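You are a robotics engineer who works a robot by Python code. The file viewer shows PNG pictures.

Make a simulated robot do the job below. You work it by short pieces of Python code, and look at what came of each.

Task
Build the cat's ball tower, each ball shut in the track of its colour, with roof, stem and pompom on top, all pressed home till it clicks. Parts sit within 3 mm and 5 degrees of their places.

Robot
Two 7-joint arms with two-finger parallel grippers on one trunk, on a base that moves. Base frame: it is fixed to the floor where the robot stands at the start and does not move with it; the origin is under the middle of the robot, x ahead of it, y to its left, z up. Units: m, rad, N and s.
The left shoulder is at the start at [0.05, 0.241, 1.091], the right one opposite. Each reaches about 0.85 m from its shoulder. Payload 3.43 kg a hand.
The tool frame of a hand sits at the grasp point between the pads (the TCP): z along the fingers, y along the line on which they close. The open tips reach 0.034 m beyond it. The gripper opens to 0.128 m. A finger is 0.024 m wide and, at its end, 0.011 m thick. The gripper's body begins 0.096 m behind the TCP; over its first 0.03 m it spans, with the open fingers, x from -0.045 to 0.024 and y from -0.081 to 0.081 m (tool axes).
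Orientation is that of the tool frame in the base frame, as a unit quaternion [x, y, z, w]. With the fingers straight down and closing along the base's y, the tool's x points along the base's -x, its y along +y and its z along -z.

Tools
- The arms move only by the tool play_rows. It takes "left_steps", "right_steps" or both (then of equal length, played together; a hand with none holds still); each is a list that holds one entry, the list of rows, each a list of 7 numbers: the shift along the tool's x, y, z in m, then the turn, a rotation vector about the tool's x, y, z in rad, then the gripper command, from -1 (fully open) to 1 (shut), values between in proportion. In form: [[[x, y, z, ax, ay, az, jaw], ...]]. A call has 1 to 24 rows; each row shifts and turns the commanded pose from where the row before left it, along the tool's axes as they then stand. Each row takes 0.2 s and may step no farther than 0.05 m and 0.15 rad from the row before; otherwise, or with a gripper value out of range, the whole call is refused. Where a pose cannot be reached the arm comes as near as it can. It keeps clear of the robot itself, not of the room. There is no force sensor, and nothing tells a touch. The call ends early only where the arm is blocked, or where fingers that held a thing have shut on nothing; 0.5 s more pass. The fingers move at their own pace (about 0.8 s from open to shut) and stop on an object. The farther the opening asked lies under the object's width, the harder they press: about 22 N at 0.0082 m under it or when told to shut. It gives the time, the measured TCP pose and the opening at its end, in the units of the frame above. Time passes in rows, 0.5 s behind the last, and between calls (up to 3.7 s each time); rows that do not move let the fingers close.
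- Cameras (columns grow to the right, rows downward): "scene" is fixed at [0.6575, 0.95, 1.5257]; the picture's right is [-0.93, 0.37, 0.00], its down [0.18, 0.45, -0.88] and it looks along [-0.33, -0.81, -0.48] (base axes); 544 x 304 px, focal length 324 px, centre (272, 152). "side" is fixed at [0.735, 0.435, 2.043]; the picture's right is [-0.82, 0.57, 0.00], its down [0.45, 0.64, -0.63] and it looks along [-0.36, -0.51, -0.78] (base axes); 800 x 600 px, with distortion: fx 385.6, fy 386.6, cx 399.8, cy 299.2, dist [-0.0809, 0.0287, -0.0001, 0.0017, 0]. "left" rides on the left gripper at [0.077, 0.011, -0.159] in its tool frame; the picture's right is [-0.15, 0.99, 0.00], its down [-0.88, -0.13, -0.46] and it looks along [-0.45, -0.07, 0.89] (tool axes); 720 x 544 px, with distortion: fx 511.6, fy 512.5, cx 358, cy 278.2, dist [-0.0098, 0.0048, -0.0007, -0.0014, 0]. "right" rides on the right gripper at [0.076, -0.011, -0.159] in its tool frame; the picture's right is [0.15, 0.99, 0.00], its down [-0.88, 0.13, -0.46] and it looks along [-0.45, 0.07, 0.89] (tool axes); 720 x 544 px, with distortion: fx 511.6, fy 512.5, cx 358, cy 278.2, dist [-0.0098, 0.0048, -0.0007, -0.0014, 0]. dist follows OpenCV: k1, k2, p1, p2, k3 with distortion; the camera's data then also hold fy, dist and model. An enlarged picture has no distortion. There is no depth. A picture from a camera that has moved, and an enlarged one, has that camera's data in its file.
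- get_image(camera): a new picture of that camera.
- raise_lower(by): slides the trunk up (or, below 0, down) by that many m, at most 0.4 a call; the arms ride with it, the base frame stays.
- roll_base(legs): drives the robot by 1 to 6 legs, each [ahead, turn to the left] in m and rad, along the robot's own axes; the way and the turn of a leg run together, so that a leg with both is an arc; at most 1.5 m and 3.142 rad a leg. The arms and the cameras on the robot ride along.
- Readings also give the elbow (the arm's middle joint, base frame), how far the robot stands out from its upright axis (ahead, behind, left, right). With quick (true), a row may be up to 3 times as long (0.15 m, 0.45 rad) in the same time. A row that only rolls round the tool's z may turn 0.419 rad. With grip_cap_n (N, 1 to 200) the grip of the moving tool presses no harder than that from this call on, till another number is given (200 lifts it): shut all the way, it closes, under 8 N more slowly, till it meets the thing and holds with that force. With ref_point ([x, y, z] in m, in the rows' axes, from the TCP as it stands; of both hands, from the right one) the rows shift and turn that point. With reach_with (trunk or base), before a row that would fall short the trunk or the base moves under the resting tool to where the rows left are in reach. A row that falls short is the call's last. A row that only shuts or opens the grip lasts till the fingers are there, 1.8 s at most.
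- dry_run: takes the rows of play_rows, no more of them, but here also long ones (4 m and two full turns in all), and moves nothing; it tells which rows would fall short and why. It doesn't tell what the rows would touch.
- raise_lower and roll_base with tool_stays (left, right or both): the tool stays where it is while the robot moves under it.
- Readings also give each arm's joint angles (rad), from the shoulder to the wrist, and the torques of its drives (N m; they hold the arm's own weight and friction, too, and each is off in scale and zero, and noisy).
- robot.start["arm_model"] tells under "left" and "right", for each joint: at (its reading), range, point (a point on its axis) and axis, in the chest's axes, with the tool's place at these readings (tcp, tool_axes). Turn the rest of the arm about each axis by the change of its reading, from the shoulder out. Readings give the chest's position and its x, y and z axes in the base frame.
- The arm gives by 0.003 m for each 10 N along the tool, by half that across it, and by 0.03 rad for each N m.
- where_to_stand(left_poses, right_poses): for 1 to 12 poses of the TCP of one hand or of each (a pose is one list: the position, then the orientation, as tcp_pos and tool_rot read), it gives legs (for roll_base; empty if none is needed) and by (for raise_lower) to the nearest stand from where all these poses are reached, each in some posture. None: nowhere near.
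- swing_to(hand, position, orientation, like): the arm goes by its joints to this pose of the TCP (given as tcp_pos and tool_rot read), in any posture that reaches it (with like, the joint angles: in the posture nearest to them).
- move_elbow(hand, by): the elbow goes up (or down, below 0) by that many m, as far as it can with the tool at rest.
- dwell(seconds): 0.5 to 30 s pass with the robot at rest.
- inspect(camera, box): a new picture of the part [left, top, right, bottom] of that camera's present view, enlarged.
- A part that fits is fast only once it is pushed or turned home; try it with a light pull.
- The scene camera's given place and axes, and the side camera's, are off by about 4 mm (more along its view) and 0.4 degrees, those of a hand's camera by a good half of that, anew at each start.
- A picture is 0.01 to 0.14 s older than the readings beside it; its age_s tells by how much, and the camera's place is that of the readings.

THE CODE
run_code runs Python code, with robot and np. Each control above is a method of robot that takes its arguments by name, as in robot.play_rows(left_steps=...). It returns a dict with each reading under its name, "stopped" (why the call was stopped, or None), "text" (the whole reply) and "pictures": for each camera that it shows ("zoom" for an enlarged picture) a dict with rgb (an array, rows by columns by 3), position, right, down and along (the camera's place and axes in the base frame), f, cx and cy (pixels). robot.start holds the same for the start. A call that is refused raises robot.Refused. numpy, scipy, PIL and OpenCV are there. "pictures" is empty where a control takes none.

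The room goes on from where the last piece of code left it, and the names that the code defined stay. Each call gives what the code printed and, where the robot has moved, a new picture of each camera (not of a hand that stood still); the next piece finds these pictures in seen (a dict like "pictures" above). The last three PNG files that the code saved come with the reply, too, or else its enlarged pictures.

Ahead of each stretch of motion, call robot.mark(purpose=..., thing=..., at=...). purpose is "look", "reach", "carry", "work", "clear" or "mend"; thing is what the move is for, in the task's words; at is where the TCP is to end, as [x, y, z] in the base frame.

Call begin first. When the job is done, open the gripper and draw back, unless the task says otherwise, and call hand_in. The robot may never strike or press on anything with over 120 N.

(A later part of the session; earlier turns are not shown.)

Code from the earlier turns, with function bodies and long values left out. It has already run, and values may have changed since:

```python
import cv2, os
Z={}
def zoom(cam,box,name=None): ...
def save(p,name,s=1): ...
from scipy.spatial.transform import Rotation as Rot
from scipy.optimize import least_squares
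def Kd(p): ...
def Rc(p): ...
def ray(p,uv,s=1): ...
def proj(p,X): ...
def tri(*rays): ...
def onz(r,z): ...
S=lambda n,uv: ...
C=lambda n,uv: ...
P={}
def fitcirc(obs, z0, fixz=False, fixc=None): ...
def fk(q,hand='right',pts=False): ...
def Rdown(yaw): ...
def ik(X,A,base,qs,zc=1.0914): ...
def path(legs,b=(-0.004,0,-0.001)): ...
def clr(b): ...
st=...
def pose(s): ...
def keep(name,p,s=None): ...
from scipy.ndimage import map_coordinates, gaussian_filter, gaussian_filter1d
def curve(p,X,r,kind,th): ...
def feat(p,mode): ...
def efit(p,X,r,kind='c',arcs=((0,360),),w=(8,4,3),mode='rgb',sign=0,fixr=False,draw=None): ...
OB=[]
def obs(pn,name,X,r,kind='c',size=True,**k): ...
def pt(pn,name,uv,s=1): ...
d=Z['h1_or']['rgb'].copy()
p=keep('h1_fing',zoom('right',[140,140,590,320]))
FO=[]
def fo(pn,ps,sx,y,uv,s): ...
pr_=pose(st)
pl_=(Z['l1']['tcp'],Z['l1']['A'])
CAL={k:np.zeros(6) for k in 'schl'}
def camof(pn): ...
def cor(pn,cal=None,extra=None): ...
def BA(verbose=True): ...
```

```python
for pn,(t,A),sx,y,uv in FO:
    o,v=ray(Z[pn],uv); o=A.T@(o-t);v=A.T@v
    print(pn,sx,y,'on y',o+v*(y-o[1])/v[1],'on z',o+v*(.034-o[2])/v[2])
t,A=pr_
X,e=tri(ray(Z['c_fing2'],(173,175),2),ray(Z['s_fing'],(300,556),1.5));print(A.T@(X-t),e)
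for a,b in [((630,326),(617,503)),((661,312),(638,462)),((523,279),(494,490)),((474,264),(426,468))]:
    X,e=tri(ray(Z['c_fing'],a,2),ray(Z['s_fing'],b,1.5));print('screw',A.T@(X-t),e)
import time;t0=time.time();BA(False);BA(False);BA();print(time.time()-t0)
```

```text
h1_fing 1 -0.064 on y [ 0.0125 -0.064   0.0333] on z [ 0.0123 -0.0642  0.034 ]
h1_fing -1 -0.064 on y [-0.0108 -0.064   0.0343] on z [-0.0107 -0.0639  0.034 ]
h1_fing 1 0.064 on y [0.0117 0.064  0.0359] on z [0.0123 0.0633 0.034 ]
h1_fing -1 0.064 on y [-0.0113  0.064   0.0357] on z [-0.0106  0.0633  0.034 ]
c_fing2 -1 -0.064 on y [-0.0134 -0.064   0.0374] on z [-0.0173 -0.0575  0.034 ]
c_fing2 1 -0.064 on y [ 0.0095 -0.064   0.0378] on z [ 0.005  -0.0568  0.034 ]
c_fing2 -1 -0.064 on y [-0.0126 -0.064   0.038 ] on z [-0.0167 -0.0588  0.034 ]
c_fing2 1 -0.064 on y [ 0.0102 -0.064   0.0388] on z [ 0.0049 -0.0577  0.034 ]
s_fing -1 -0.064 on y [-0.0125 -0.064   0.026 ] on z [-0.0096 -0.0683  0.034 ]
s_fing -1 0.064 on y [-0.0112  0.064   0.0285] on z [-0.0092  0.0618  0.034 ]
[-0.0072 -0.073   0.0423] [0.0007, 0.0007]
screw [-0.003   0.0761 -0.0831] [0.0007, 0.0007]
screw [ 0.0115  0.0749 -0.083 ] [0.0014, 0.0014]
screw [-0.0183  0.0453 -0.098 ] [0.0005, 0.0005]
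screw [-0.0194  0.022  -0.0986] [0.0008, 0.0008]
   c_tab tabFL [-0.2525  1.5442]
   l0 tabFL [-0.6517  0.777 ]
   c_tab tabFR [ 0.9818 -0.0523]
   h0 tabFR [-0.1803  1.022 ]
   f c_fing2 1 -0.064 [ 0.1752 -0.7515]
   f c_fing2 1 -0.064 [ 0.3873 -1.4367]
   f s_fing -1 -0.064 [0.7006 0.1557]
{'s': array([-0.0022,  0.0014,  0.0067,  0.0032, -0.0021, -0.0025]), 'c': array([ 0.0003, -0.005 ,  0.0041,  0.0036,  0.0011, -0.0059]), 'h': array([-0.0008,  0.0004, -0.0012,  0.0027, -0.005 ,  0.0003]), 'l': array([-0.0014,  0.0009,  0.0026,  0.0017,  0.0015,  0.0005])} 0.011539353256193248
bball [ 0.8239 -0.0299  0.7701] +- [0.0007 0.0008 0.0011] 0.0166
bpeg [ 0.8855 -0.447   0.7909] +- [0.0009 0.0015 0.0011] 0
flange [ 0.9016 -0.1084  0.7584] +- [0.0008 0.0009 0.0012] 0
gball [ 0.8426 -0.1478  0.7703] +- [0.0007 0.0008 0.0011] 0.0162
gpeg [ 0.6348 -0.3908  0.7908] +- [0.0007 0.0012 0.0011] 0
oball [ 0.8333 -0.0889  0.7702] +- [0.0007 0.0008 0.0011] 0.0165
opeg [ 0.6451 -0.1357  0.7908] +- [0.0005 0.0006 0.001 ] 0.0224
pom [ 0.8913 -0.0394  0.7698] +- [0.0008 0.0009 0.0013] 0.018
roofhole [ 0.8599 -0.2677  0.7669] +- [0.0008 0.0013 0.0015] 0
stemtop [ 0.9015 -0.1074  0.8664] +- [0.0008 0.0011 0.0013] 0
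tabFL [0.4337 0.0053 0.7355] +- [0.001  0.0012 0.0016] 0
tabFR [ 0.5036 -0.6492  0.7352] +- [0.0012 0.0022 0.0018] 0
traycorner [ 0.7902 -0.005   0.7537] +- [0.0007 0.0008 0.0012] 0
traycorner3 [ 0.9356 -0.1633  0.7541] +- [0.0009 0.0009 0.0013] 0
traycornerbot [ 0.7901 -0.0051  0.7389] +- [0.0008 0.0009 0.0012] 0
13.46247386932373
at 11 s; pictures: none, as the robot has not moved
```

```python
class _S: pass
def gn(res,x0,n=6):
    x=x0.copy()
    for it in range(n):
        r=res(x); J=np.stack([(res(x+1e-6*e)-r)/1e-6 for e in np.eye(len(x))],1) if it<2 else J
        w=(1+(r/2)**2)**-.25
        x=x-np.linalg.lstsq(J*w[:,None],r*w,rcond=None)[0]
    s=_S();s.x=x;s.jac=J*w[:,None];return s
_ls=least_squares
def least_squares(f,x0,**k):
    return gn(f,np.array(x0),25) if k.get('max_nfev')==15 else _ls(f,x0,**k)
BA()
base=(0.1878,-0.1278,0.606)
qc=np.array(st['right_joint angles'])
for tgt in ([0.825,-0.089,0.95],[0.825,-0.089,0.92]):
 for seed in ([1.63,0.86,-1.89,1.37,-1.48,1.31,-2.21],[1.5,0.86,-1.3,1.37,-1.6,1.7,-2.1],[1.9,0.86,-1.8,1.37,-1.3,1.6,-2.1]):
    qg,e,ea=ik(tgt,Rdown(0),base,np.array(seed))
    pa=np.array([Rot.from_euler('z',base[2]).apply(fk(qc+(qg-qc)*u)[0])+[base[0],base[1],1.092] for u in np.linspace(0,1,6)])
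    print(qg.round(2),round(e,4),'elbow',fk(qg,pts=True)[2][3].round(2),pa.round(2).tolist())
```

```text
c_tab tabFL [-0.2526  1.5441]
   l0 tabFL [-0.6517  0.777 ]
   c_tab tabFR [ 0.9818 -0.0522]
   h0 tabFR [-0.1802  1.0222]
   f c_fing2 1 -0.064 [ 0.1752 -0.7515]
   f c_fing2 1 -0.064 [ 0.3873 -1.4367]
   f s_fing -1 -0.064 [0.7005 0.1558]
{'s': array([-0.0022,  0.0014,  0.0067,  0.0032, -0.0021, -0.0025]), 'c': array([ 0.0003, -0.005 ,  0.0041,  0.0036,  0.0011, -0.0059]), 'h': array([-0.0008,  0.0004, -0.0012,  0.0027, -0.005 ,  0.0003]), 'l': array([-0.0014,  0.0009,  0.0026,  0.0017,  0.0015,  0.0005])} 0.011539349775601008
bball [ 0.8239 -0.0299  0.7701] +- [0.0007 0.0008 0.001 ] 0.0166
bpeg [ 0.8855 -0.447   0.7909] +- [0.0008 0.0014 0.0011] 0
flange [ 0.9016 -0.1084  0.7584] +- [0.0008 0.0008 0.0012] 0
gball [ 0.8426 -0.1478  0.7703] +- [0.0007 0.0007 0.0011] 0.0162
gpeg [ 0.6348 -0.3908  0.7908] +- [0.0007 0.0012 0.001 ] 0
oball [ 0.8333 -0.0889  0.7702] +- [0.0007 0.0007 0.0011] 0.0165
opeg [ 0.6451 -0.1357  0.7908] +- [0.0005 0.0006 0.0009] 0.0224
pom [ 0.8913 -0.0394  0.7698] +- [0.0008 0.0009 0.0013] 0.018
roofhole [ 0.8599 -0.2677  0.7669] +- [0.0008 0.0013 0.0014] 0
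stemtop [ 0.9015 -0.1074  0.8664] +- [0.0007 0.001  0.0013] 0
tabFL [0.4337 0.0053 0.7355] +- [0.001  0.0012 0.0015] 0
tabFR [ 0.5036 -0.6492  0.7352] +- [0.0012 0.0021 0.0017] 0
traycorner [ 0.7902 -0.005   0.7537] +- [0.0007 0.0008 0.0011] 0
traycorner3 [ 0.9356 -0.1633  0.7541] +- [0.0009 0.0009 0.0012] 0
traycornerbot [ 0.7901 -0.0051  0.7389] +- [0.0007 0.0008 0.0012] 0
[ 1.9   0.79 -1.81  1.28 -1.35  1.64 -2.07] 0.0 elbow [ 0.27 -0.45  0.07] [[0.69, -0.19, 1.02], [0.74, -0.28, 1.01], [0.77, -0.28, 0.95], [0.78, -0.21, 0.9], [0.79, -0.13, 0.9], [0.83, -0.09, 0.95]]
[ 1.61  0.79 -1.32  1.28 -1.62  1.85 -2.05] 0.0 elbow [ 0.28 -0.45  0.01] [[0.69, -0.19, 1.02], [0.75, -0.28, 1.02], [0.78, -0.3, 0.96], [0.79, -0.25, 0.91], [0.81, -0.16, 0.9], [0.82, -0.09, 0.95]]
[ 1.91  0.79 -1.83  1.28 -1.34  1.63 -2.07] 0.0 elbow [ 0.27 -0.45  0.07] [[0.69, -0.19, 1.02], [0.74, -0.28, 1.01], [0.77, -0.28, 0.95], [0.78, -0.21, 0.9], [0.79, -0.13, 0.89], [0.82, -0.09, 0.95]]
[ 1.85  0.81 -1.82  1.31 -1.37  1.58 -2.06] 0.0 elbow [ 0.27 -0.45  0.06] [[0.69, -0.19, 1.02], [0.75, -0.28, 1.01], [0.77, -0.28, 0.94], [0.78, -0.21, 0.89], [0.78, -0.13, 0.87], [0.83, -0.09, 0.92]]
[ 1.56  0.81 -1.33  1.31 -1.64  1.79 -2.04] 0.0 elbow [ 0.28 -0.45  0.  ] [[0.69, -0.19, 1.02], [0.75, -0.28, 1.01], [0.78, -0.3, 0.96], [0.79, -0.25, 0.9], [0.81, -0.16, 0.88], [0.82, -0.09, 0.92]]
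[ 1.86  0.81 -1.84  1.31 -1.36  1.57 -2.06] 0.0 elbow [ 0.27 -0.45  0.06] [[0.69, -0.19, 1.02], [0.74, -0.28, 1.01], [0.77, -0.28, 0.94], [0.77, -0.21, 0.88], [0.78, -0.13, 0.87], [0.82, -0.09, 0.92]]
at 11 s; pictures: none, as the robot has not moved
```

```python
tgt=[0.825,-0.089,0.955]
qg,e,ea=ik(tgt,Rdown(0),base,np.array([1.7,0.8,-1.55,1.3,-1.5,1.7,-2.06]));print(qg)
robot.mark(purpose="reach",thing="orange ball",at=[0.8333,-0.0889,0.796])
st=robot.swing_to(hand="right",position=tgt,orientation=[0,1,0,0],like=[float(a) for a in qg]);print(st['text'])
```

```text
[ 1.7519  0.8027 -1.5419  1.2769 -1.4953  1.7591 -2.0524]
t: 15.4
left_tcp_pos: [0.5517, 0.2021, 1.0914]
left_tool_rot: [-0.299, 0.954, 0.0, 0.0]
left_grip_width: 0.128
left_joint angles: [1.946, 0.227, -1.363, 1.182, -1.321, 1.969, -2.094]
left_joint torques: [15.3, 1.31, 4.92, -1.51, 0.0, 0.03, 0.0]
left_elbow: [0.2943, 0.3006, 1.2054]
right_tcp_pos: [0.8261, -0.0885, 0.9562]
right_tool_rot: [-0.001, 1.0, 0.003, 0.0]
right_grip_width: 0.128
right_joint angles: [1.724, 0.801, -1.492, 1.272, -1.522, 1.778, -2.056]
right_joint torques: [12.35, -0.65, 3.87, -0.86, -0.02, -0.08, -0.1]
right_elbow: [0.671, -0.34, 1.1265]
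trunk travel left (down, up): [-0.263, 0.138]
robot x, y, heading: [0.1881, -0.1285, 0.603]
stands out: [0.604, 0.28, 0.36, 0.511]
chest position: [0.1872, -0.1281, 1.0903]
chest axes: [[0.822, 0.5695, 0.0001], [-0.5695, 0.822, 0.0], [0.0, 0.0, 1.0]]
at 15 s; pictures: scene, right, side
```

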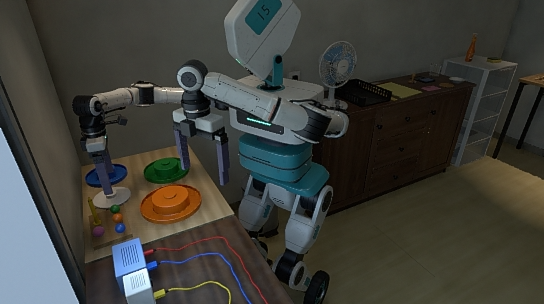

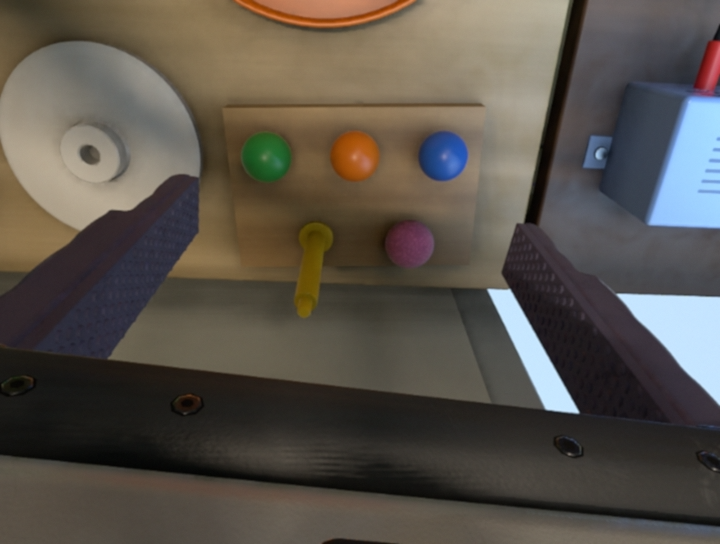

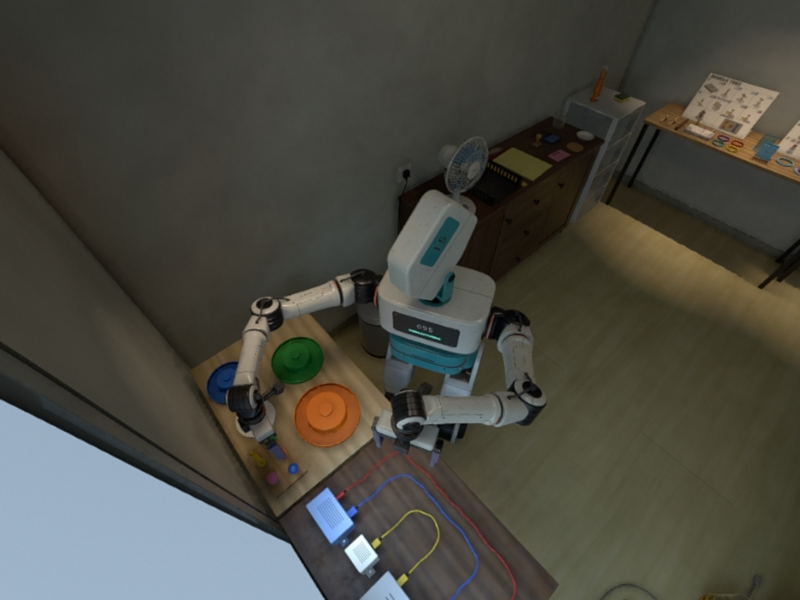

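```python
keep('h2',seen['right'])
p=keep('h2_tray',zoom('right',[210,95,500,325])); d=p['rgb'].copy()
def guess(pn,X):  # where the nominal camera sees the true point X
    return onz(ray(Z[pn],proj(cor(pn),X)[0]),X[2])
for n in ('gball','oball','bball','pom'): obs('h2_tray',n,guess('h2_tray',P[n]),.018 if n=='pom' else .0165,'s',mode='chroma',draw=d)
save(d,'a.png',1.5)
p=keep('h2_roof',zoom('right',[0,30,230,250])); d=p['rgb'].copy()
obs('h2_roof','roofhole',guess('h2_roof',P['roofhole']),.007,sign=1,draw=d);save(d,'b.png',1.5)
p=keep('c_fing3',zoom('scene',[70,135,160,200]));save(p,'c.png',2)
BA()
```

```text
h2_tray gball [ 0.8417 -0.1483  0.7703] 0.0165 0.26
h2_tray oball [ 0.8326 -0.0894  0.7702] 0.0165 0.0
h2_tray bball [ 0.8235 -0.0306  0.7701] 0.0164 0.24
h2_tray pom [ 0.8902 -0.0405  0.7698] 0.0178 0.25
h2_roof roofhole [ 0.8584 -0.2672  0.7669] 0.0068 0.24
   c_tab tabFL [-0.2736  1.5931]
   c_tab tabFR [ 0.8254 -0.1274]
   h0 tabFR [0.0361 0.7654]
   f c_fing2 1 -0.064 [ 0.2005 -0.8547]
   f c_fing2 1 -0.064 [ 0.3714 -1.4797]
   f s_fing -1 -0.064 [0.7633 0.0703]
{'s': array([-0.0026,  0.001 ,  0.0062,  0.0035, -0.0025, -0.0023]), 'c': array([ 0.0003, -0.0053,  0.0033,  0.0039,  0.0009, -0.0058]), 'h': array([-0.0008,  0.0004, -0.0014,  0.0025, -0.0047,  0.0011]), 'l': array([-0.0014,  0.0009,  0.0028,  0.0016,  0.0015,  0.0004])} 0.011549906431775177
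bball [ 0.8241 -0.0298  0.7699] +- [0.0006 0.0006 0.0009] 0.0166
bpeg [ 0.8856 -0.4469  0.7906] +- [0.0008 0.0012 0.001 ] 0
flange [ 0.9018 -0.1083  0.7582] +- [0.0007 0.0007 0.0011] 0
gball [ 0.8427 -0.1478  0.7701] +- [0.0006 0.0006 0.0009] 0.0163
gpeg [ 0.6348 -0.3908  0.7905] +- [0.0007 0.0011 0.0009] 0
oball [ 0.8334 -0.0888  0.77  ] +- [0.0006 0.0006 0.0009] 0.0165
opeg [ 0.6451 -0.1357  0.7906] +- [0.0005 0.0005 0.0008] 0.0224
pom [ 0.8914 -0.0393  0.7695] +- [0.0007 0.0007 0.001 ] 0.018
roofhole [ 0.8599 -0.2671  0.7669] +- [0.0007 0.0011 0.0013] 0.0068
stemtop [ 0.9016 -0.1073  0.8662] +- [0.0007 0.001  0.0012] 0
tabFL [0.4335 0.0054 0.7352] +- [0.0009 0.0011 0.0014] 0
tabFR [ 0.5036 -0.6494  0.7348] +- [0.0011 0.0019 0.0015] 0
traycorner [ 0.7903 -0.0049  0.7535] +- [0.0006 0.0007 0.001 ] 0
traycorner3 [ 0.9358 -0.1633  0.7539] +- [0.0007 0.0007 0.0011] 0
traycornerbot [ 0.7902 -0.005   0.7387] +- [0.0006 0.0007 0.001 ] 0
at 15 s; pictures: a.png, b.png, c.png
```

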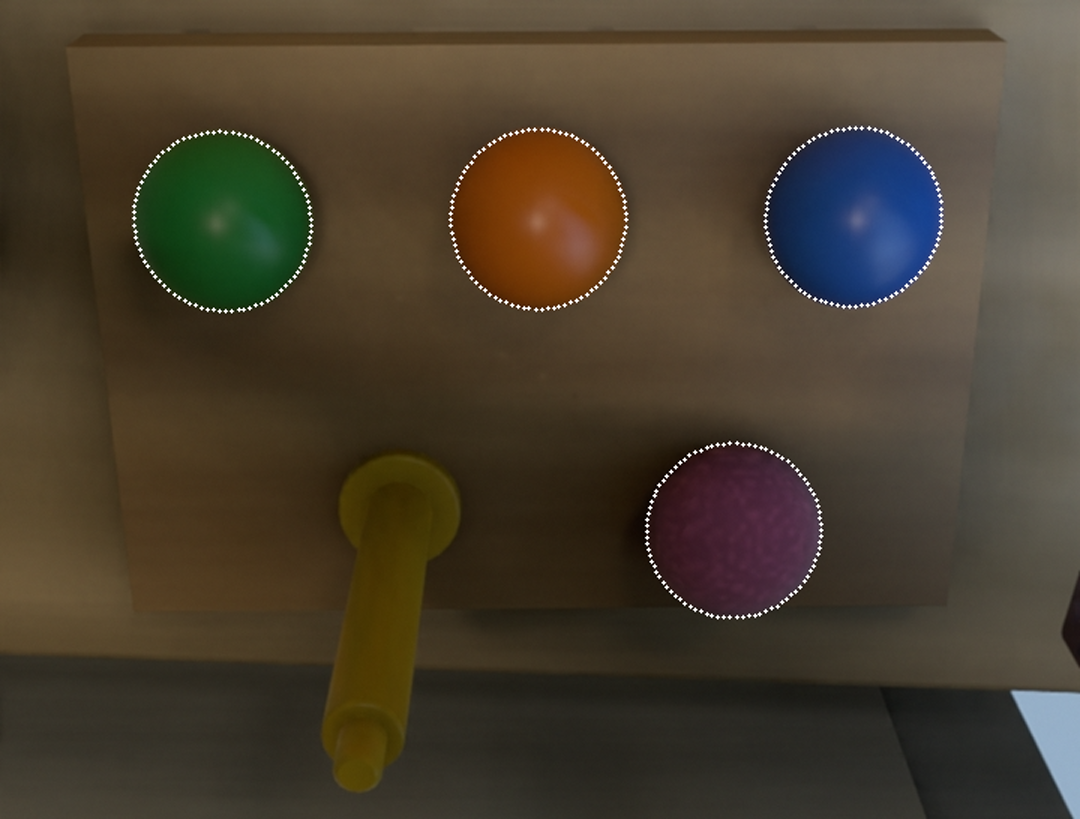

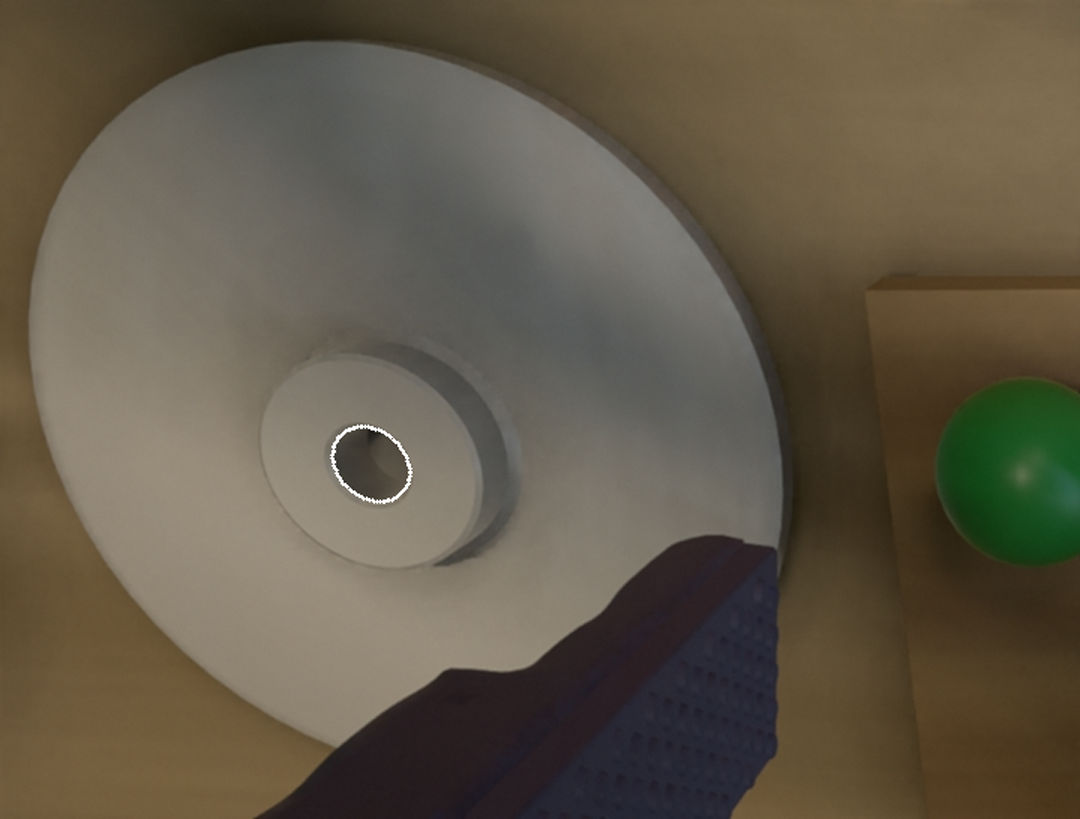

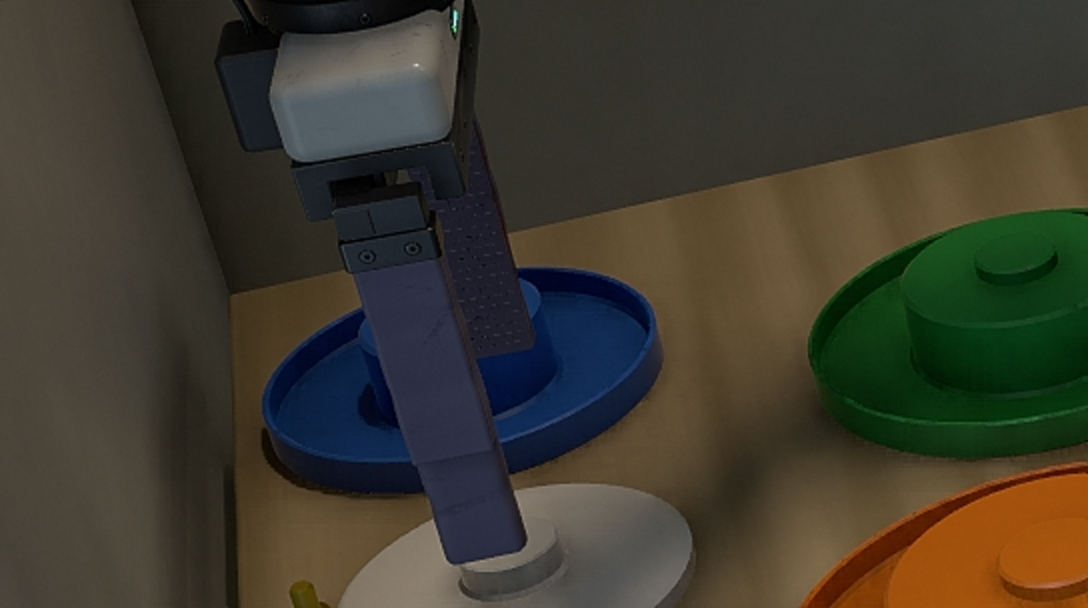

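```python
def oncyl(r,c,R,far=False):
    o,v=r; a=v[:2]@v[:2]; b=2*v[:2]@(o[:2]-c[:2]); cc=(o[:2]-c[:2])@(o[:2]-c[:2])-R*R
    t=(-b+(1 if far else -1)*np.sqrt(max(b*b-4*a*cc,0)))/2/a; return (o+t*v)[2].round(4)
c=cor
print('o hub',fitcirc([(c('s_or'),[(411,425),(600,237),(759,365),(560,571)],1.5),(c('c_og'),[(374,385),(560,266),(677,330),(500,443)],2),(c('h1_or'),[(279,430),(580,134),(820,380),(530,683)],1.5)],.785))
print('o rim',fitcirc([(c('s_or'),[(302,470),(630,158),(885,400),(560,722)],1.5),(c('c_og'),[(276,450),(600,256),(782,360),(470,556)],2),(c('h1_or'),[(100,390),(968,310),(510,797),(295,2),(835,2)],1.5)],.755))
print('g hub',fitcirc([(c('s_bg'),[(749,265),(890,136),(997,220),(860,349)],1.5),(c('c_og'),[(385,104),(589,70),(505,37),(465,139)],2)],.775))
print('g rim',fitcirc([(c('s_bg'),[(652,310),(920,78),(1112,235),(840,478)],1.5),(c('c_og'),[(304,160),(560,35),(681,100),(440,227)],2)],.745))
print('b hub',fitcirc([(c('s_bg'),[(164,475),(285,365),(356,425),(235,534)],1.5),(c('c_blue'),[(293,160),(490,115),(425,91),(355,188)],2)],.775))
print('b rim',fitcirc([(c('s_bg'),[(67,540),(330,297),(488,420),(220,668)],1.5),(c('c_blue'),[(188,240),(490,86),(616,150),(310,299)],2)],.745))
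print('roof',fitcirc([(c('s_tray'),[(251,265),(455,76),(577,195),(380,387)],1.5),(c('c_blue'),[(269,475),(530,321),(655,385),(390,536)],2),(c('h2_roof'),[(29,330),(330,41),(783,480),(120,113),(200,660)],1.5)],.74))
print('boss',fitcirc([(c('s_tray'),[(357,218),(410,167),(449,201),(395,252)],1.5),(c('c_blue'),[(398,396),(510,376),(468,355),(438,418)],2),(c('h2_roof'),[(260,440),(350,352),(482,485),(400,568)],1.5)],.755))
CC=lambda n,uv: ray(cor(n),uv,2)
print('orange: floor',oncyl(CC('c_og',(510,514)),P['opeg'],.069),'hubtop',oncyl(CC('c_og',(500,443)),P['opeg'],.069),'rimtop',oncyl(CC('c_og',(470,556)),P['opeg'],.114),'rimbot',oncyl(CC('c_og',(475,587)),P['opeg'],.114),'pegtop',oncyl(CC('c_og',(512,368)),P['opeg'],.0235),'pegbot',oncyl(CC('c_og',(513,380)),P['opeg'],.0235))
print('green: floor',oncyl(CC('c_og',(470,197)),P['gpeg'],.054),'hubtop',oncyl(CC('c_og',(465,139)),P['gpeg'],.054),'rimtop',oncyl(CC('c_og',(440,227)),P['gpeg'],.0995),'rimbot',oncyl(CC('c_og',(445,253)),P['gpeg'],.0995))
print('blue: floor',oncyl(CC('c_blue',(375,261)),P['bpeg'],.0395),'hubtop',oncyl(CC('c_blue',(355,188)),P['bpeg'],.0395),'rimtop',oncyl(CC('c_blue',(310,299)),P['bpeg'],.085),'rimbot',oncyl(CC('c_blue',(320,331)),P['bpeg'],.085),'peg',oncyl(CC('c_blue',(378,141)),P['bpeg'],.014),oncyl(CC('c_blue',(380,153)),P['bpeg'],.014))
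print('roof: boss top',oncyl(CC('c_blue',(438,418)),P['roofhole'],.02),'boss bot',oncyl(CC('c_blue',(442,443)),P['roofhole'],.02),'edge',oncyl(CC('c_blue',(390,536)),P['roofhole'],.07),oncyl(CC('c_blue',(392,551)),P['roofhole'],.07))
```

```text
o hub (array([ 0.6445, -0.1357,  0.7827,  0.0678]), 0.0008196729772050435)
o rim (array([ 0.6447, -0.1361,  0.757 ,  0.1144]), 0.0004807363971376602)
g hub (array([ 0.6344, -0.3917,  0.7822,  0.0534]), 0.0006499520937252257)
g rim (array([ 0.6347, -0.3921,  0.757 ,  0.0997]), 0.0002960720709043408)
b hub (array([ 0.8848, -0.4469,  0.7829,  0.0388]), 0.0006357895204228625)
b rim (array([ 0.8853, -0.4475,  0.7577,  0.0851]), 0.00025809801461346154)
roof (array([ 0.8599, -0.267 ,  0.7478,  0.0699]), 0.0003371813274822403)
boss (array([ 0.8598, -0.2674,  0.7658,  0.0199]), 0.0006361231931028496)
orange: floor 0.7426 hubtop 0.7829 rimtop 0.7573 rimbot 0.7398 pegtop 0.7903 pegbot 0.7835
green: floor 0.7461 hubtop 0.7826 rimtop 0.7575 rimbot 0.7413
blue: floor 0.746 hubtop 0.7829 rimtop 0.7579 rimbot 0.7418 peg 0.7902 0.7842
roof: boss top 0.7652 boss bot 0.7533 edge 0.7477 0.7406
at 15 s; pictures: none, as the robot has not moved
```

```python
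cmd={'p':np.array([0.825,-0.089,0.955]),'A':Rdown(0),'j':-1.0}
J=lambda w: float(np.clip(1-w/0.064,-1,1))
def poly(pts,rad):
    pts=[np.array(p,float) for p in pts]; out=[pts[0]]
    for i in range(1,len(pts)-1):
        a,b,c_=pts[i-1],pts[i],pts[i+1]; la,lc=np.linalg.norm(a-b),np.linalg.norm(c_-b)
        rr=rad[i-1] if np.ndim(rad) else rad
        p0=b+(a-b)/la*min(rr,la*(.9 if i==1 else .5)); p2=b+(c_-b)/lc*min(rr,lc*(.9 if i==len(pts)-2 else .5))
        out+=[(1-u)**2*p0+2*u*(1-u)*b+u*u*p2 for u in np.linspace(0,1,20)]
    return np.array(out+[pts[-1]])
def plan(wps,n,A=None,jaw=None,jaw_from=0,rad=0.04,turn=(0,1),c=None):
    c=c or cmd
    pl=poly([c['p']]+list(wps),rad); s=np.r_[0,np.cumsum(np.linalg.norm(np.diff(pl,axis=0),axis=1))]
    u=np.arange(1,n+1)/n; u=(1-np.cos(np.pi*u))/2
    A=c['A'] if A is None else A; rv=Rot.from_matrix(c['A'].T@A).as_rotvec(); out=[]
    for i,a in enumerate(u):
        p=np.array([np.interp(a*s[-1],s,pl[:,k]) for k in range(3)]); b=np.clip((a-turn[0])/(turn[1]-turn[0]),0,1)
        out.append({'p':p,'A':c['A']@Rot.from_rotvec(rv*b).as_matrix(),'j':c['j'] if jaw is None or i<jaw_from else jaw})
    return out
def rows(seq,c=None):
    c=c or cmd; out=[]
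    for s in seq:
        out.append([float(x) for x in np.r_[c['A'].T@(s['p']-c['p']),Rot.from_matrix(c['A'].T@s['A']).as_rotvec(),s['j']]]); c=s
    return out
LOG=[]
def report():
    t,A=pose(st); LOG.append((dict(cmd),st))
    print('t',st['t'],'tcp',t,'off cmd mm',((t-cmd['p'])*1000).round(1),'rot off',Rot.from_matrix(A@cmd['A'].T).as_rotvec().round(3),'grip',st['right_grip_width'],'stopped:',st['stopped'])
    print('   q',st['right_joint angles'],'tau',st['right_joint torques'],'chest z',st['chest position'][2],'elbow',st['right_elbow'])
def play(seq,check=True,**k):
    global st
    r=rows(seq)
    st=robot.play_rows(right_steps=[r],**k); cmd.update(seq[-1]); report()
    if st['stopped']:
        print(st['text']); raise RuntimeError('stopped')
def dry(seq): print(robot.dry_run(right_steps=[rows(seq)])['text'])
def grip(j,**k): play([dict(cmd,j=j)],**k)
b=P['oball']; g=np.array([b[0],b[1],b[2]+0.026])
seq=plan([g+[0,0,.08],g],10,jaw=J(.048)); dry(seq)
robot.mark(purpose="reach",thing="orange ball",at=g.tolist())
play(seq); print(st['text'][-300:], st['pictures'].keys())
```

```text
every row is in reach
t 17.7 tcp [ 0.8342 -0.0888  0.7961] off cmd mm [ 0.8 -0.   0.1] rot off [-0.004  0.     0.002] grip 0.0481 stopped: None
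   q [1.457, 0.799, -1.58, 1.255, -1.616, 1.464, -2.079] tau [12.4, 1.23, 3.56, 0.17, -0.1, -0.09, 0.0] chest z 1.0928 elbow [0.6743, -0.3374, 1.0676]
 allow a turn about the tool's z of: [5.061, -0.873]
trunk travel left (down, up): [-0.263, 0.138]
robot x, y, heading: [0.1881, -0.1285, 0.603]
stands out: [0.611, 0.28, 0.361, 0.509]
chest position: [0.1875, -0.127, 1.0928]
chest axes: [[0.822, 0.5695, 0.0], [-0.5695, 0.822, 0.0], [0.0, 0.0, 1.0]] dict_keys([])
at 18 s; pictures: scene, right, side
```

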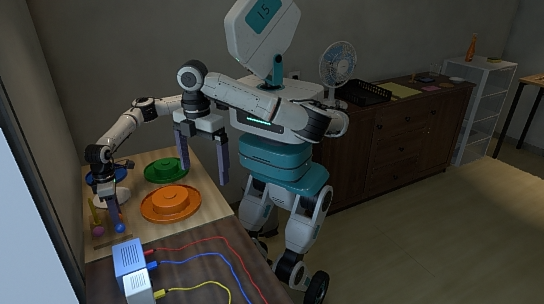

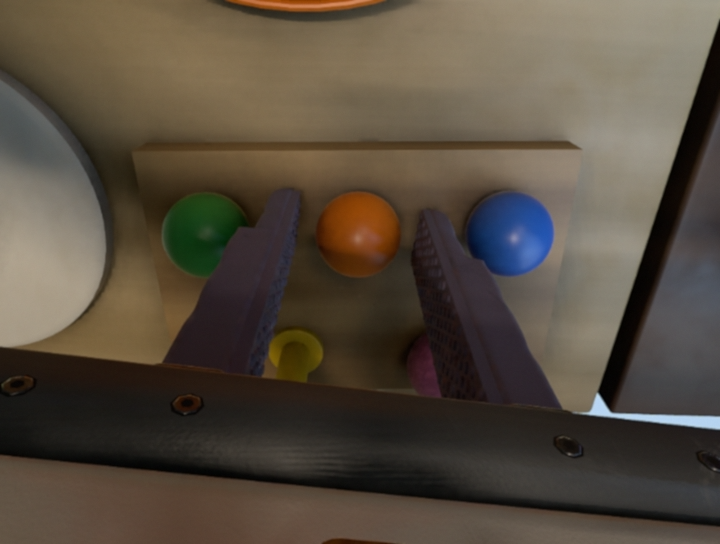

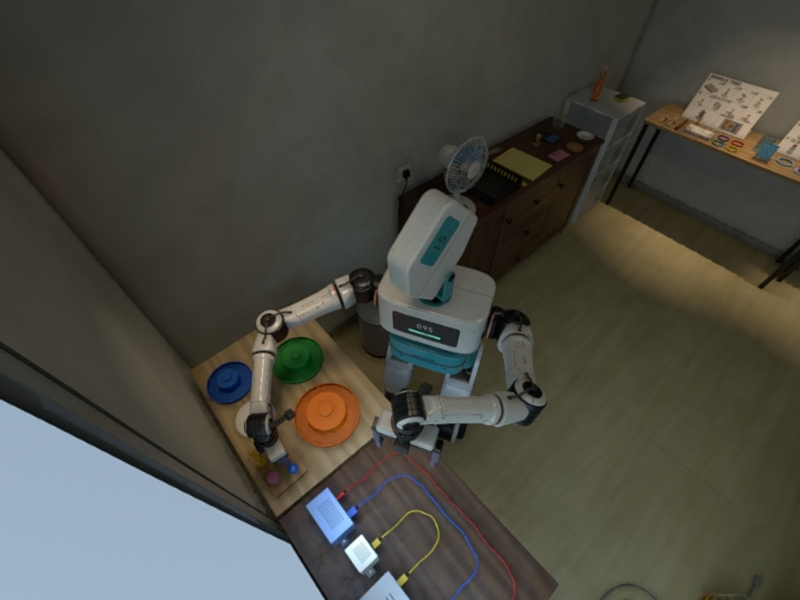

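```python
keep('h3',seen['right']); keep('h3_z',zoom('right',[140,130,590,400]))
obs('h3_z','oball',guess('h3_z',P['oball']),.0165,'s',mode='chroma')
obs('h3_z','bball',guess('h3_z',P['bball']),.0165,'s',mode='chroma',arcs=[(-170,100)])
obs('h3_z','gball',guess('h3_z',P['gball']),.0165,'s',mode='chroma',arcs=[(100,330)])
robot.mark(purpose="reach",thing="orange ball",at=cmd['p'].tolist())
grip(1.0,grip_cap_n=14)
TW=np.array([0.6449,-0.1358])
if 0.028<st['right_grip_width']<0.036:
    g=np.array([TW[0]+0.0895,TW[1],0.7878])
    seq=plan([cmd['p']+[0,0,.05],[g[0],g[1],cmd['p'][2]+.05],g],13,rad=.028)
    robot.mark(purpose="carry",thing="orange ball",at=g.tolist()); play(seq)
    save(zoom('scene',[110,170,200,230]),'a.png',2)
```

```text
h3_z oball [ 0.8327 -0.0883  0.77  ] 0.0164 0.28
h3_z bball [ 0.8235 -0.0302  0.7699] 0.0166 0.27
h3_z gball [ 0.8418 -0.1474  0.7701] 0.0162 0.26
t 18.9 tcp [ 0.8336 -0.0885  0.7955] off cmd mm [ 0.2  0.3 -0.5] rot off [-0.004  0.     0.002] grip 0.0326 stopped: None
   q [1.457, 0.803, -1.58, 1.26, -1.618, 1.463, -2.077] tau [12.48, 1.22, 3.62, -0.3, 0.02, -0.01, -0.1] chest z 1.0928 elbow [0.6718, -0.3388, 1.0628]
t 21.8 tcp [ 0.7345 -0.1362  0.7875] off cmd mm [ 0.1 -0.4 -0.3] rot off [-0.006  0.     0.002] grip 0.0326 stopped: None
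   q [1.44, 1.072, -1.621, 1.805, -1.669, 1.428, -1.796] tau [9.23, 1.12, 3.79, 0.21, -0.11, -0.08, -0.07] chest z 1.0913 elbow [0.6507, -0.4215, 1.0708]
at 22 s; pictures: scene, right, side, a.png
```

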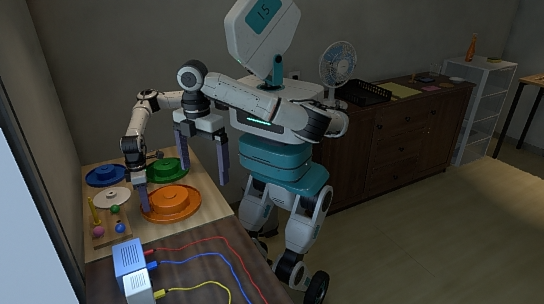

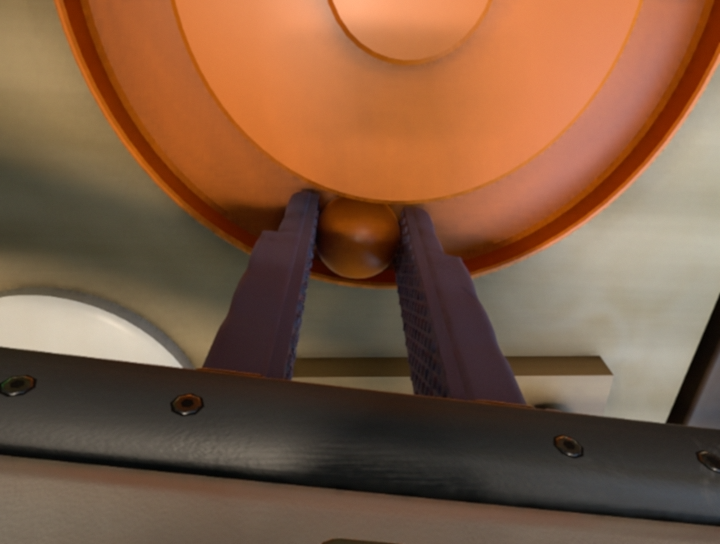

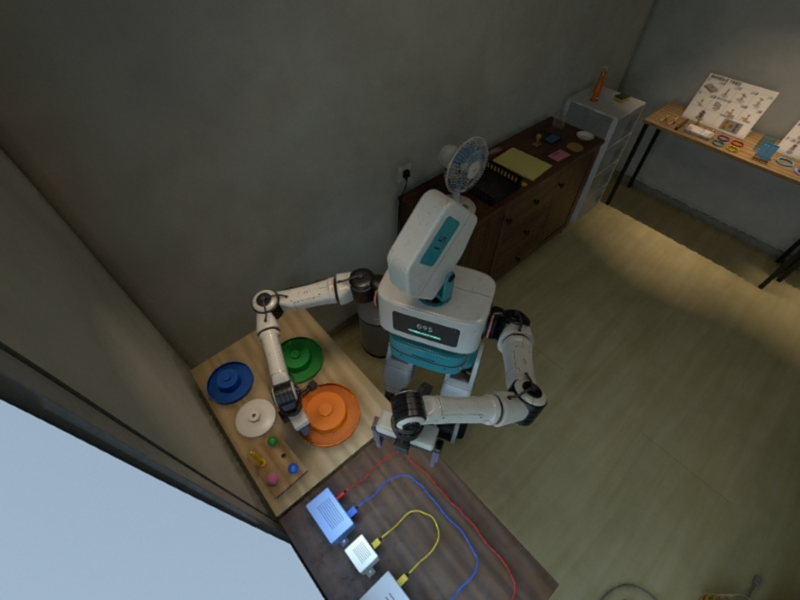

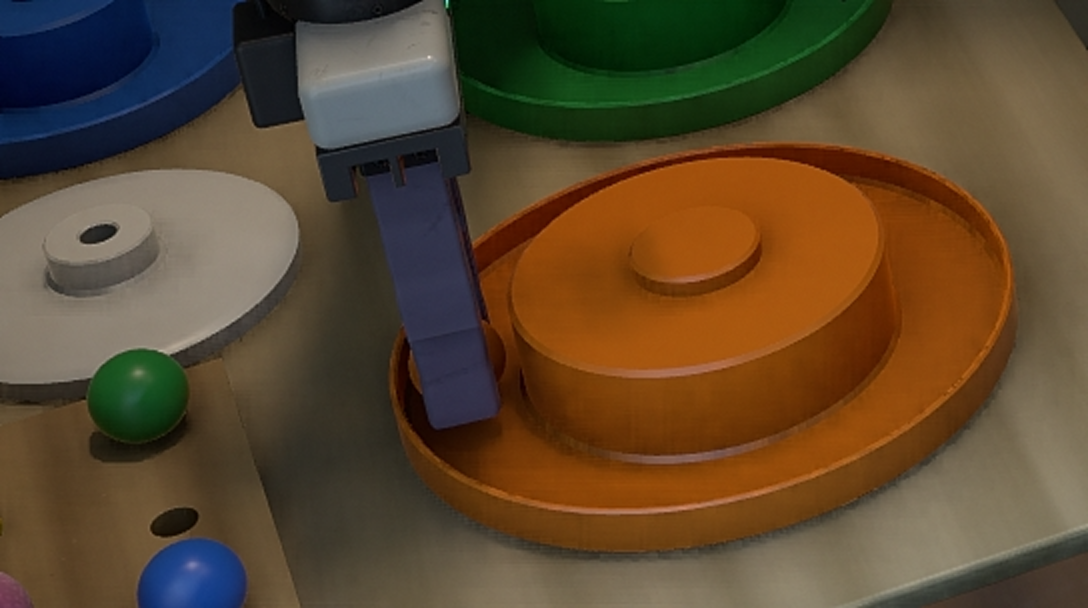

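```python
keep('h4',seen['right']); d=Z['h4']['rgb'].copy()
print(efit(cor('h4'),[*TW,.7906],.0226,arcs=[(-75,75)],sign=-1,w=(4,3,2),fixr=True,draw=d))
print(efit(cor('h4'),[*TW,.783],.0675,arcs=[(-100,100)],sign=-1,w=(4,3,2),draw=d))
print(efit(cor('h4'),[*TW,.757],.1144,arcs=[(-100,-25),(25,100)],mode='chroma',w=(4,3,2),draw=d))
robot.mark(purpose="clear",thing="orange ball",at=(cmd['p']+[0,0,.08]).tolist())
grip(J(.043))
g=np.array([0.6346,-0.3914,0.865])
seq=plan([[*cmd['p'][:2],.875],[g[0]+.02,g[1]+.05,.875],g],14,jaw=-1.0,jaw_from=5,rad=.035); dry(seq)
robot.mark(purpose="reach",thing="green track",at=[g[0],g[1],0.781]); play(seq)
```

```text
(array([ 0.6453, -0.136 ,  0.7906]), 0.0226, 0.01)
(array([ 0.6455, -0.1361,  0.783 ]), 0.06675287283471479, 0.0)
(array([ 0.645 , -0.1372,  0.757 ]), 0.11400871323577833, 0.26)
t 22.6 tcp [ 0.7344 -0.1362  0.788 ] off cmd mm [ 0.  -0.4  0.2] rot off [-0.006  0.     0.002] grip 0.0427 stopped: None
   q [1.442, 1.072, -1.621, 1.805, -1.669, 1.429, -1.796] tau [9.62, 1.78, 3.92, 0.1, 0.02, -0.03, -0.05] chest z 1.0913 elbow [0.6507, -0.4215, 1.0708]
every row is in reach
t 25.8 tcp [ 0.6344 -0.3918  0.8646] off cmd mm [-0.2 -0.4 -0.4] rot off [-0.002 -0.002  0.002] grip 0.1278 stopped: None
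   q [1.599, 2.061, -1.552, 2.307, -1.555, 1.611, -2.292] tau [-0.55, 0.03, 3.15, -0.17, 0.06, 0.0, 0.0] chest z 1.0913 elbow [0.4202, -0.605, 1.091]
at 26 s; pictures: scene, right, side
```

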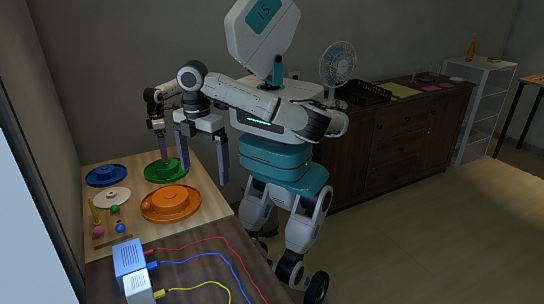

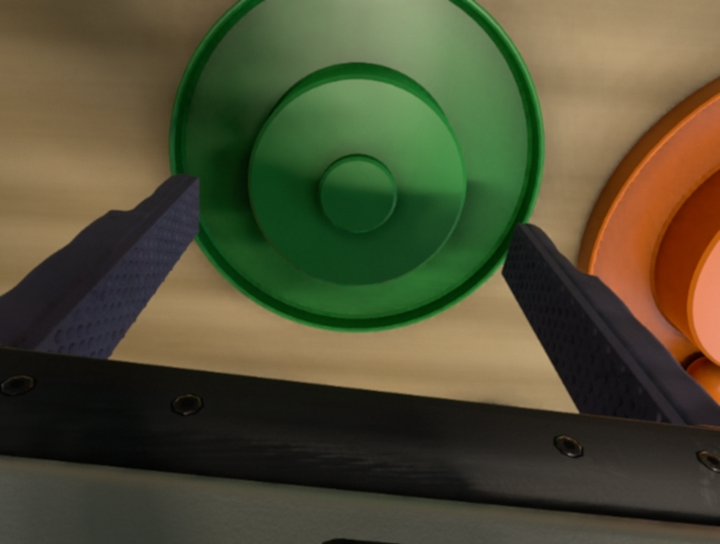

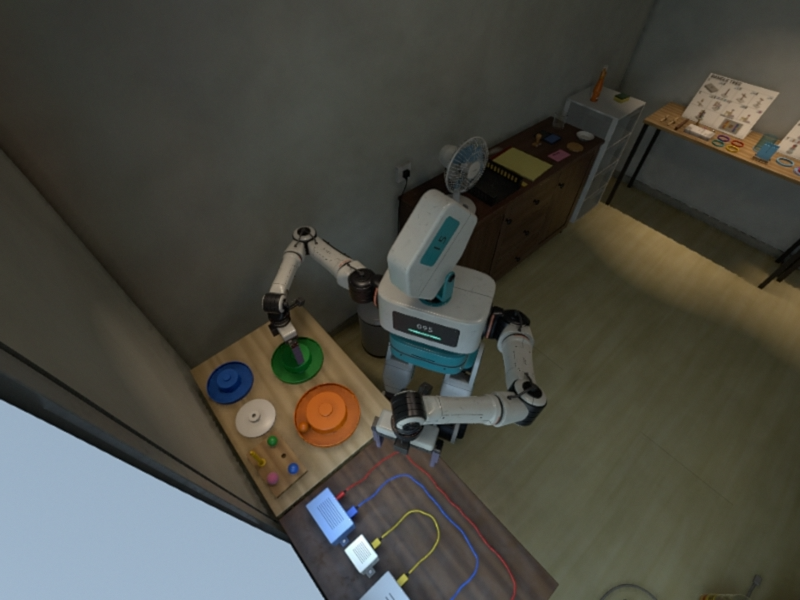

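```python
keep('h5',seen['right']); keep('h5_z',zoom('right',[160,0,560,340])); d=Z['h5_z']['rgb'].copy()
G=[0.6346,-0.3914]
print(efit(cor('h5_z'),[*G,.7906],.0175,sign=0,w=(5,3,2),draw=d))
print(efit(cor('h5_z'),[*G,.783],.052,sign=0,w=(5,3,2),draw=d))
print(efit(cor('h5_z'),[*G,.757],.0997,mode='chroma',w=(5,3,2),draw=d))
save(d,'a.png',1.5)
save(zoom('right',[300,140,420,245]),'b.png',1.5)
```

```text
(array([ 0.6352, -0.3914,  0.7906]), 0.017929917653553885, 0.49)
(array([ 0.6348, -0.3921,  0.783 ]), 0.051864124536359454, 0.22)
(array([ 0.6345, -0.3922,  0.757 ]), 0.09950445681401486, 0.25)
at 26 s; pictures: a.png, b.png
```

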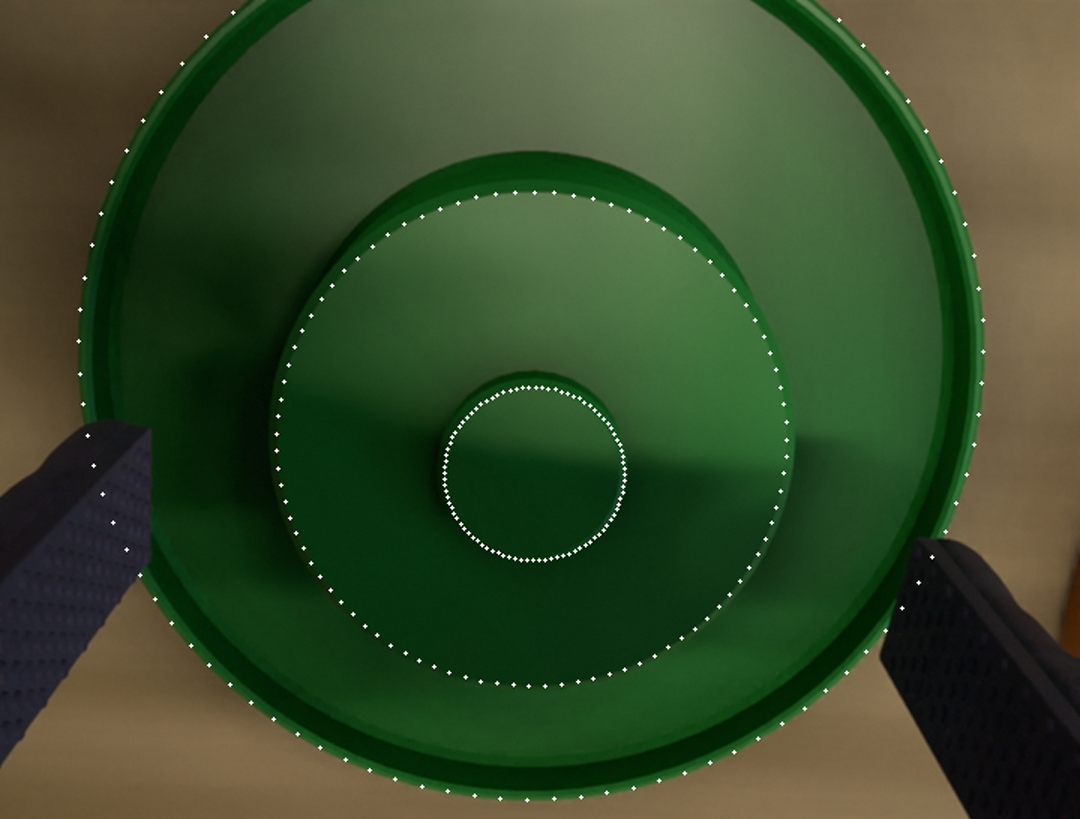

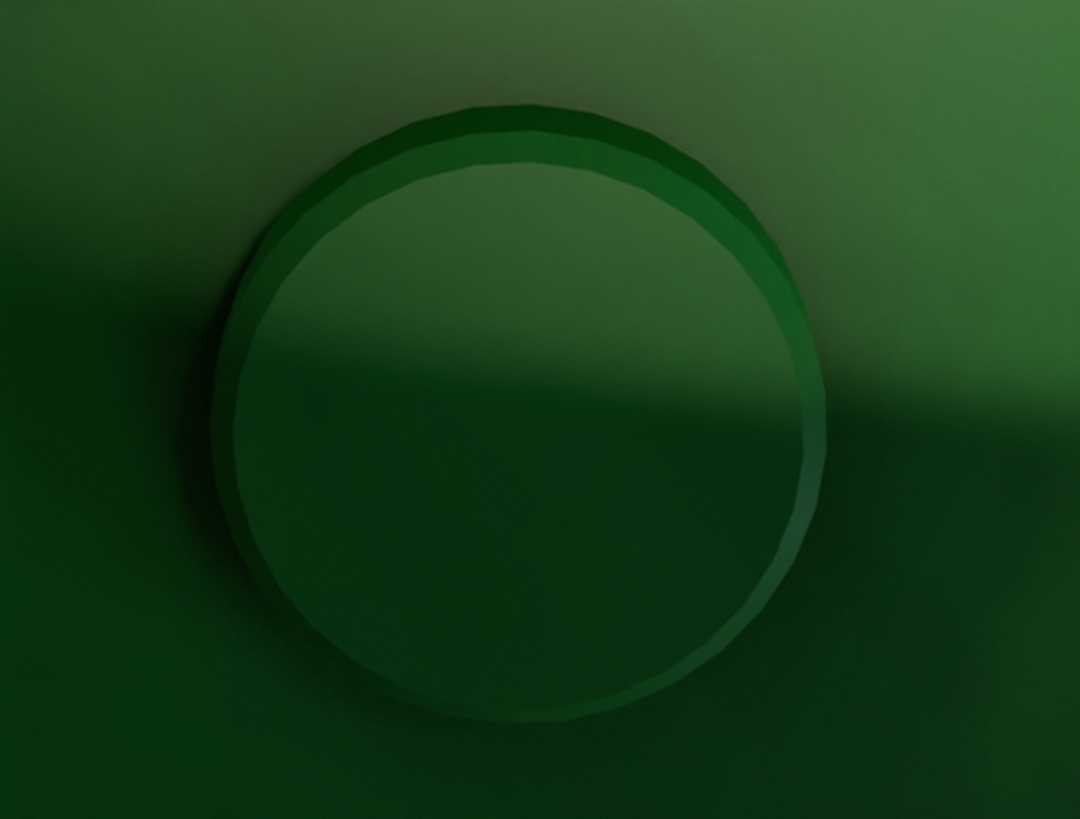

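```python
g=np.array([0.6347,-0.3917,0.7818])
robot.mark(purpose="reach",thing="green track",at=g.tolist())
play(plan([g],7)); grip(1.0,grip_cap_n=200)
keep('h6_z',zoom('right',[80,0,640,420])); d=Z['h6_z']['rgb'].copy()
t,A=pose(st)
for a in (efit(cor('h6_z'),[*G,.7906],.0172,sign=0,w=(4,2,2),draw=d),efit(cor('h6_z'),[*G,.783],.052,sign=0,w=(4,2,2),draw=d),efit(cor('h6_z'),[*G,.757],.0995,mode='chroma',w=(5,3,2),draw=d,arcs=[(100,260)])):
    print(a,'in tool',A.T@(a[0]-t))
save(d,'a.png',1.5)
```

```text
t 27.5 tcp [ 0.6352 -0.3923  0.7806] off cmd mm [ 0.5 -0.6 -1.2] rot off [-0.004 -0.002  0.002] grip 0.1278 stopped: None
   q [1.501, 2.021, -1.806, 2.272, -1.747, 1.326, -2.267] tau [-0.14, 1.24, 3.04, 0.95, -0.05, -0.09, -0.06] chest z 1.0913 elbow [0.434, -0.6007, 1.0927]
t 28.8 tcp [ 0.6352 -0.3924  0.7808] off cmd mm [ 0.5 -0.7 -1. ] rot off [-0.004 -0.002  0.002] grip 0.107 stopped: None
   q [1.501, 2.021, -1.806, 2.272, -1.747, 1.326, -2.267] tau [0.19, 0.74, 2.96, 0.47, 0.22, 0.07, -0.12] chest z 1.0913 elbow [0.434, -0.6007, 1.0927]
(array([ 0.634 , -0.392 ,  0.7906]), 0.017687510384078287, 0.4) in tool [ 0.0012  0.0004 -0.0098]
(array([ 0.6338, -0.3925,  0.783 ]), 0.051279374264585176, 0.18) in tool [ 0.0014 -0.0001 -0.0022]
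(array([ 0.6338, -0.3925,  0.757 ]), 0.0985370981875329, 0.2) in tool [0.0015 0.     0.0238]
at 29 s; pictures: scene, right, side, a.png
```

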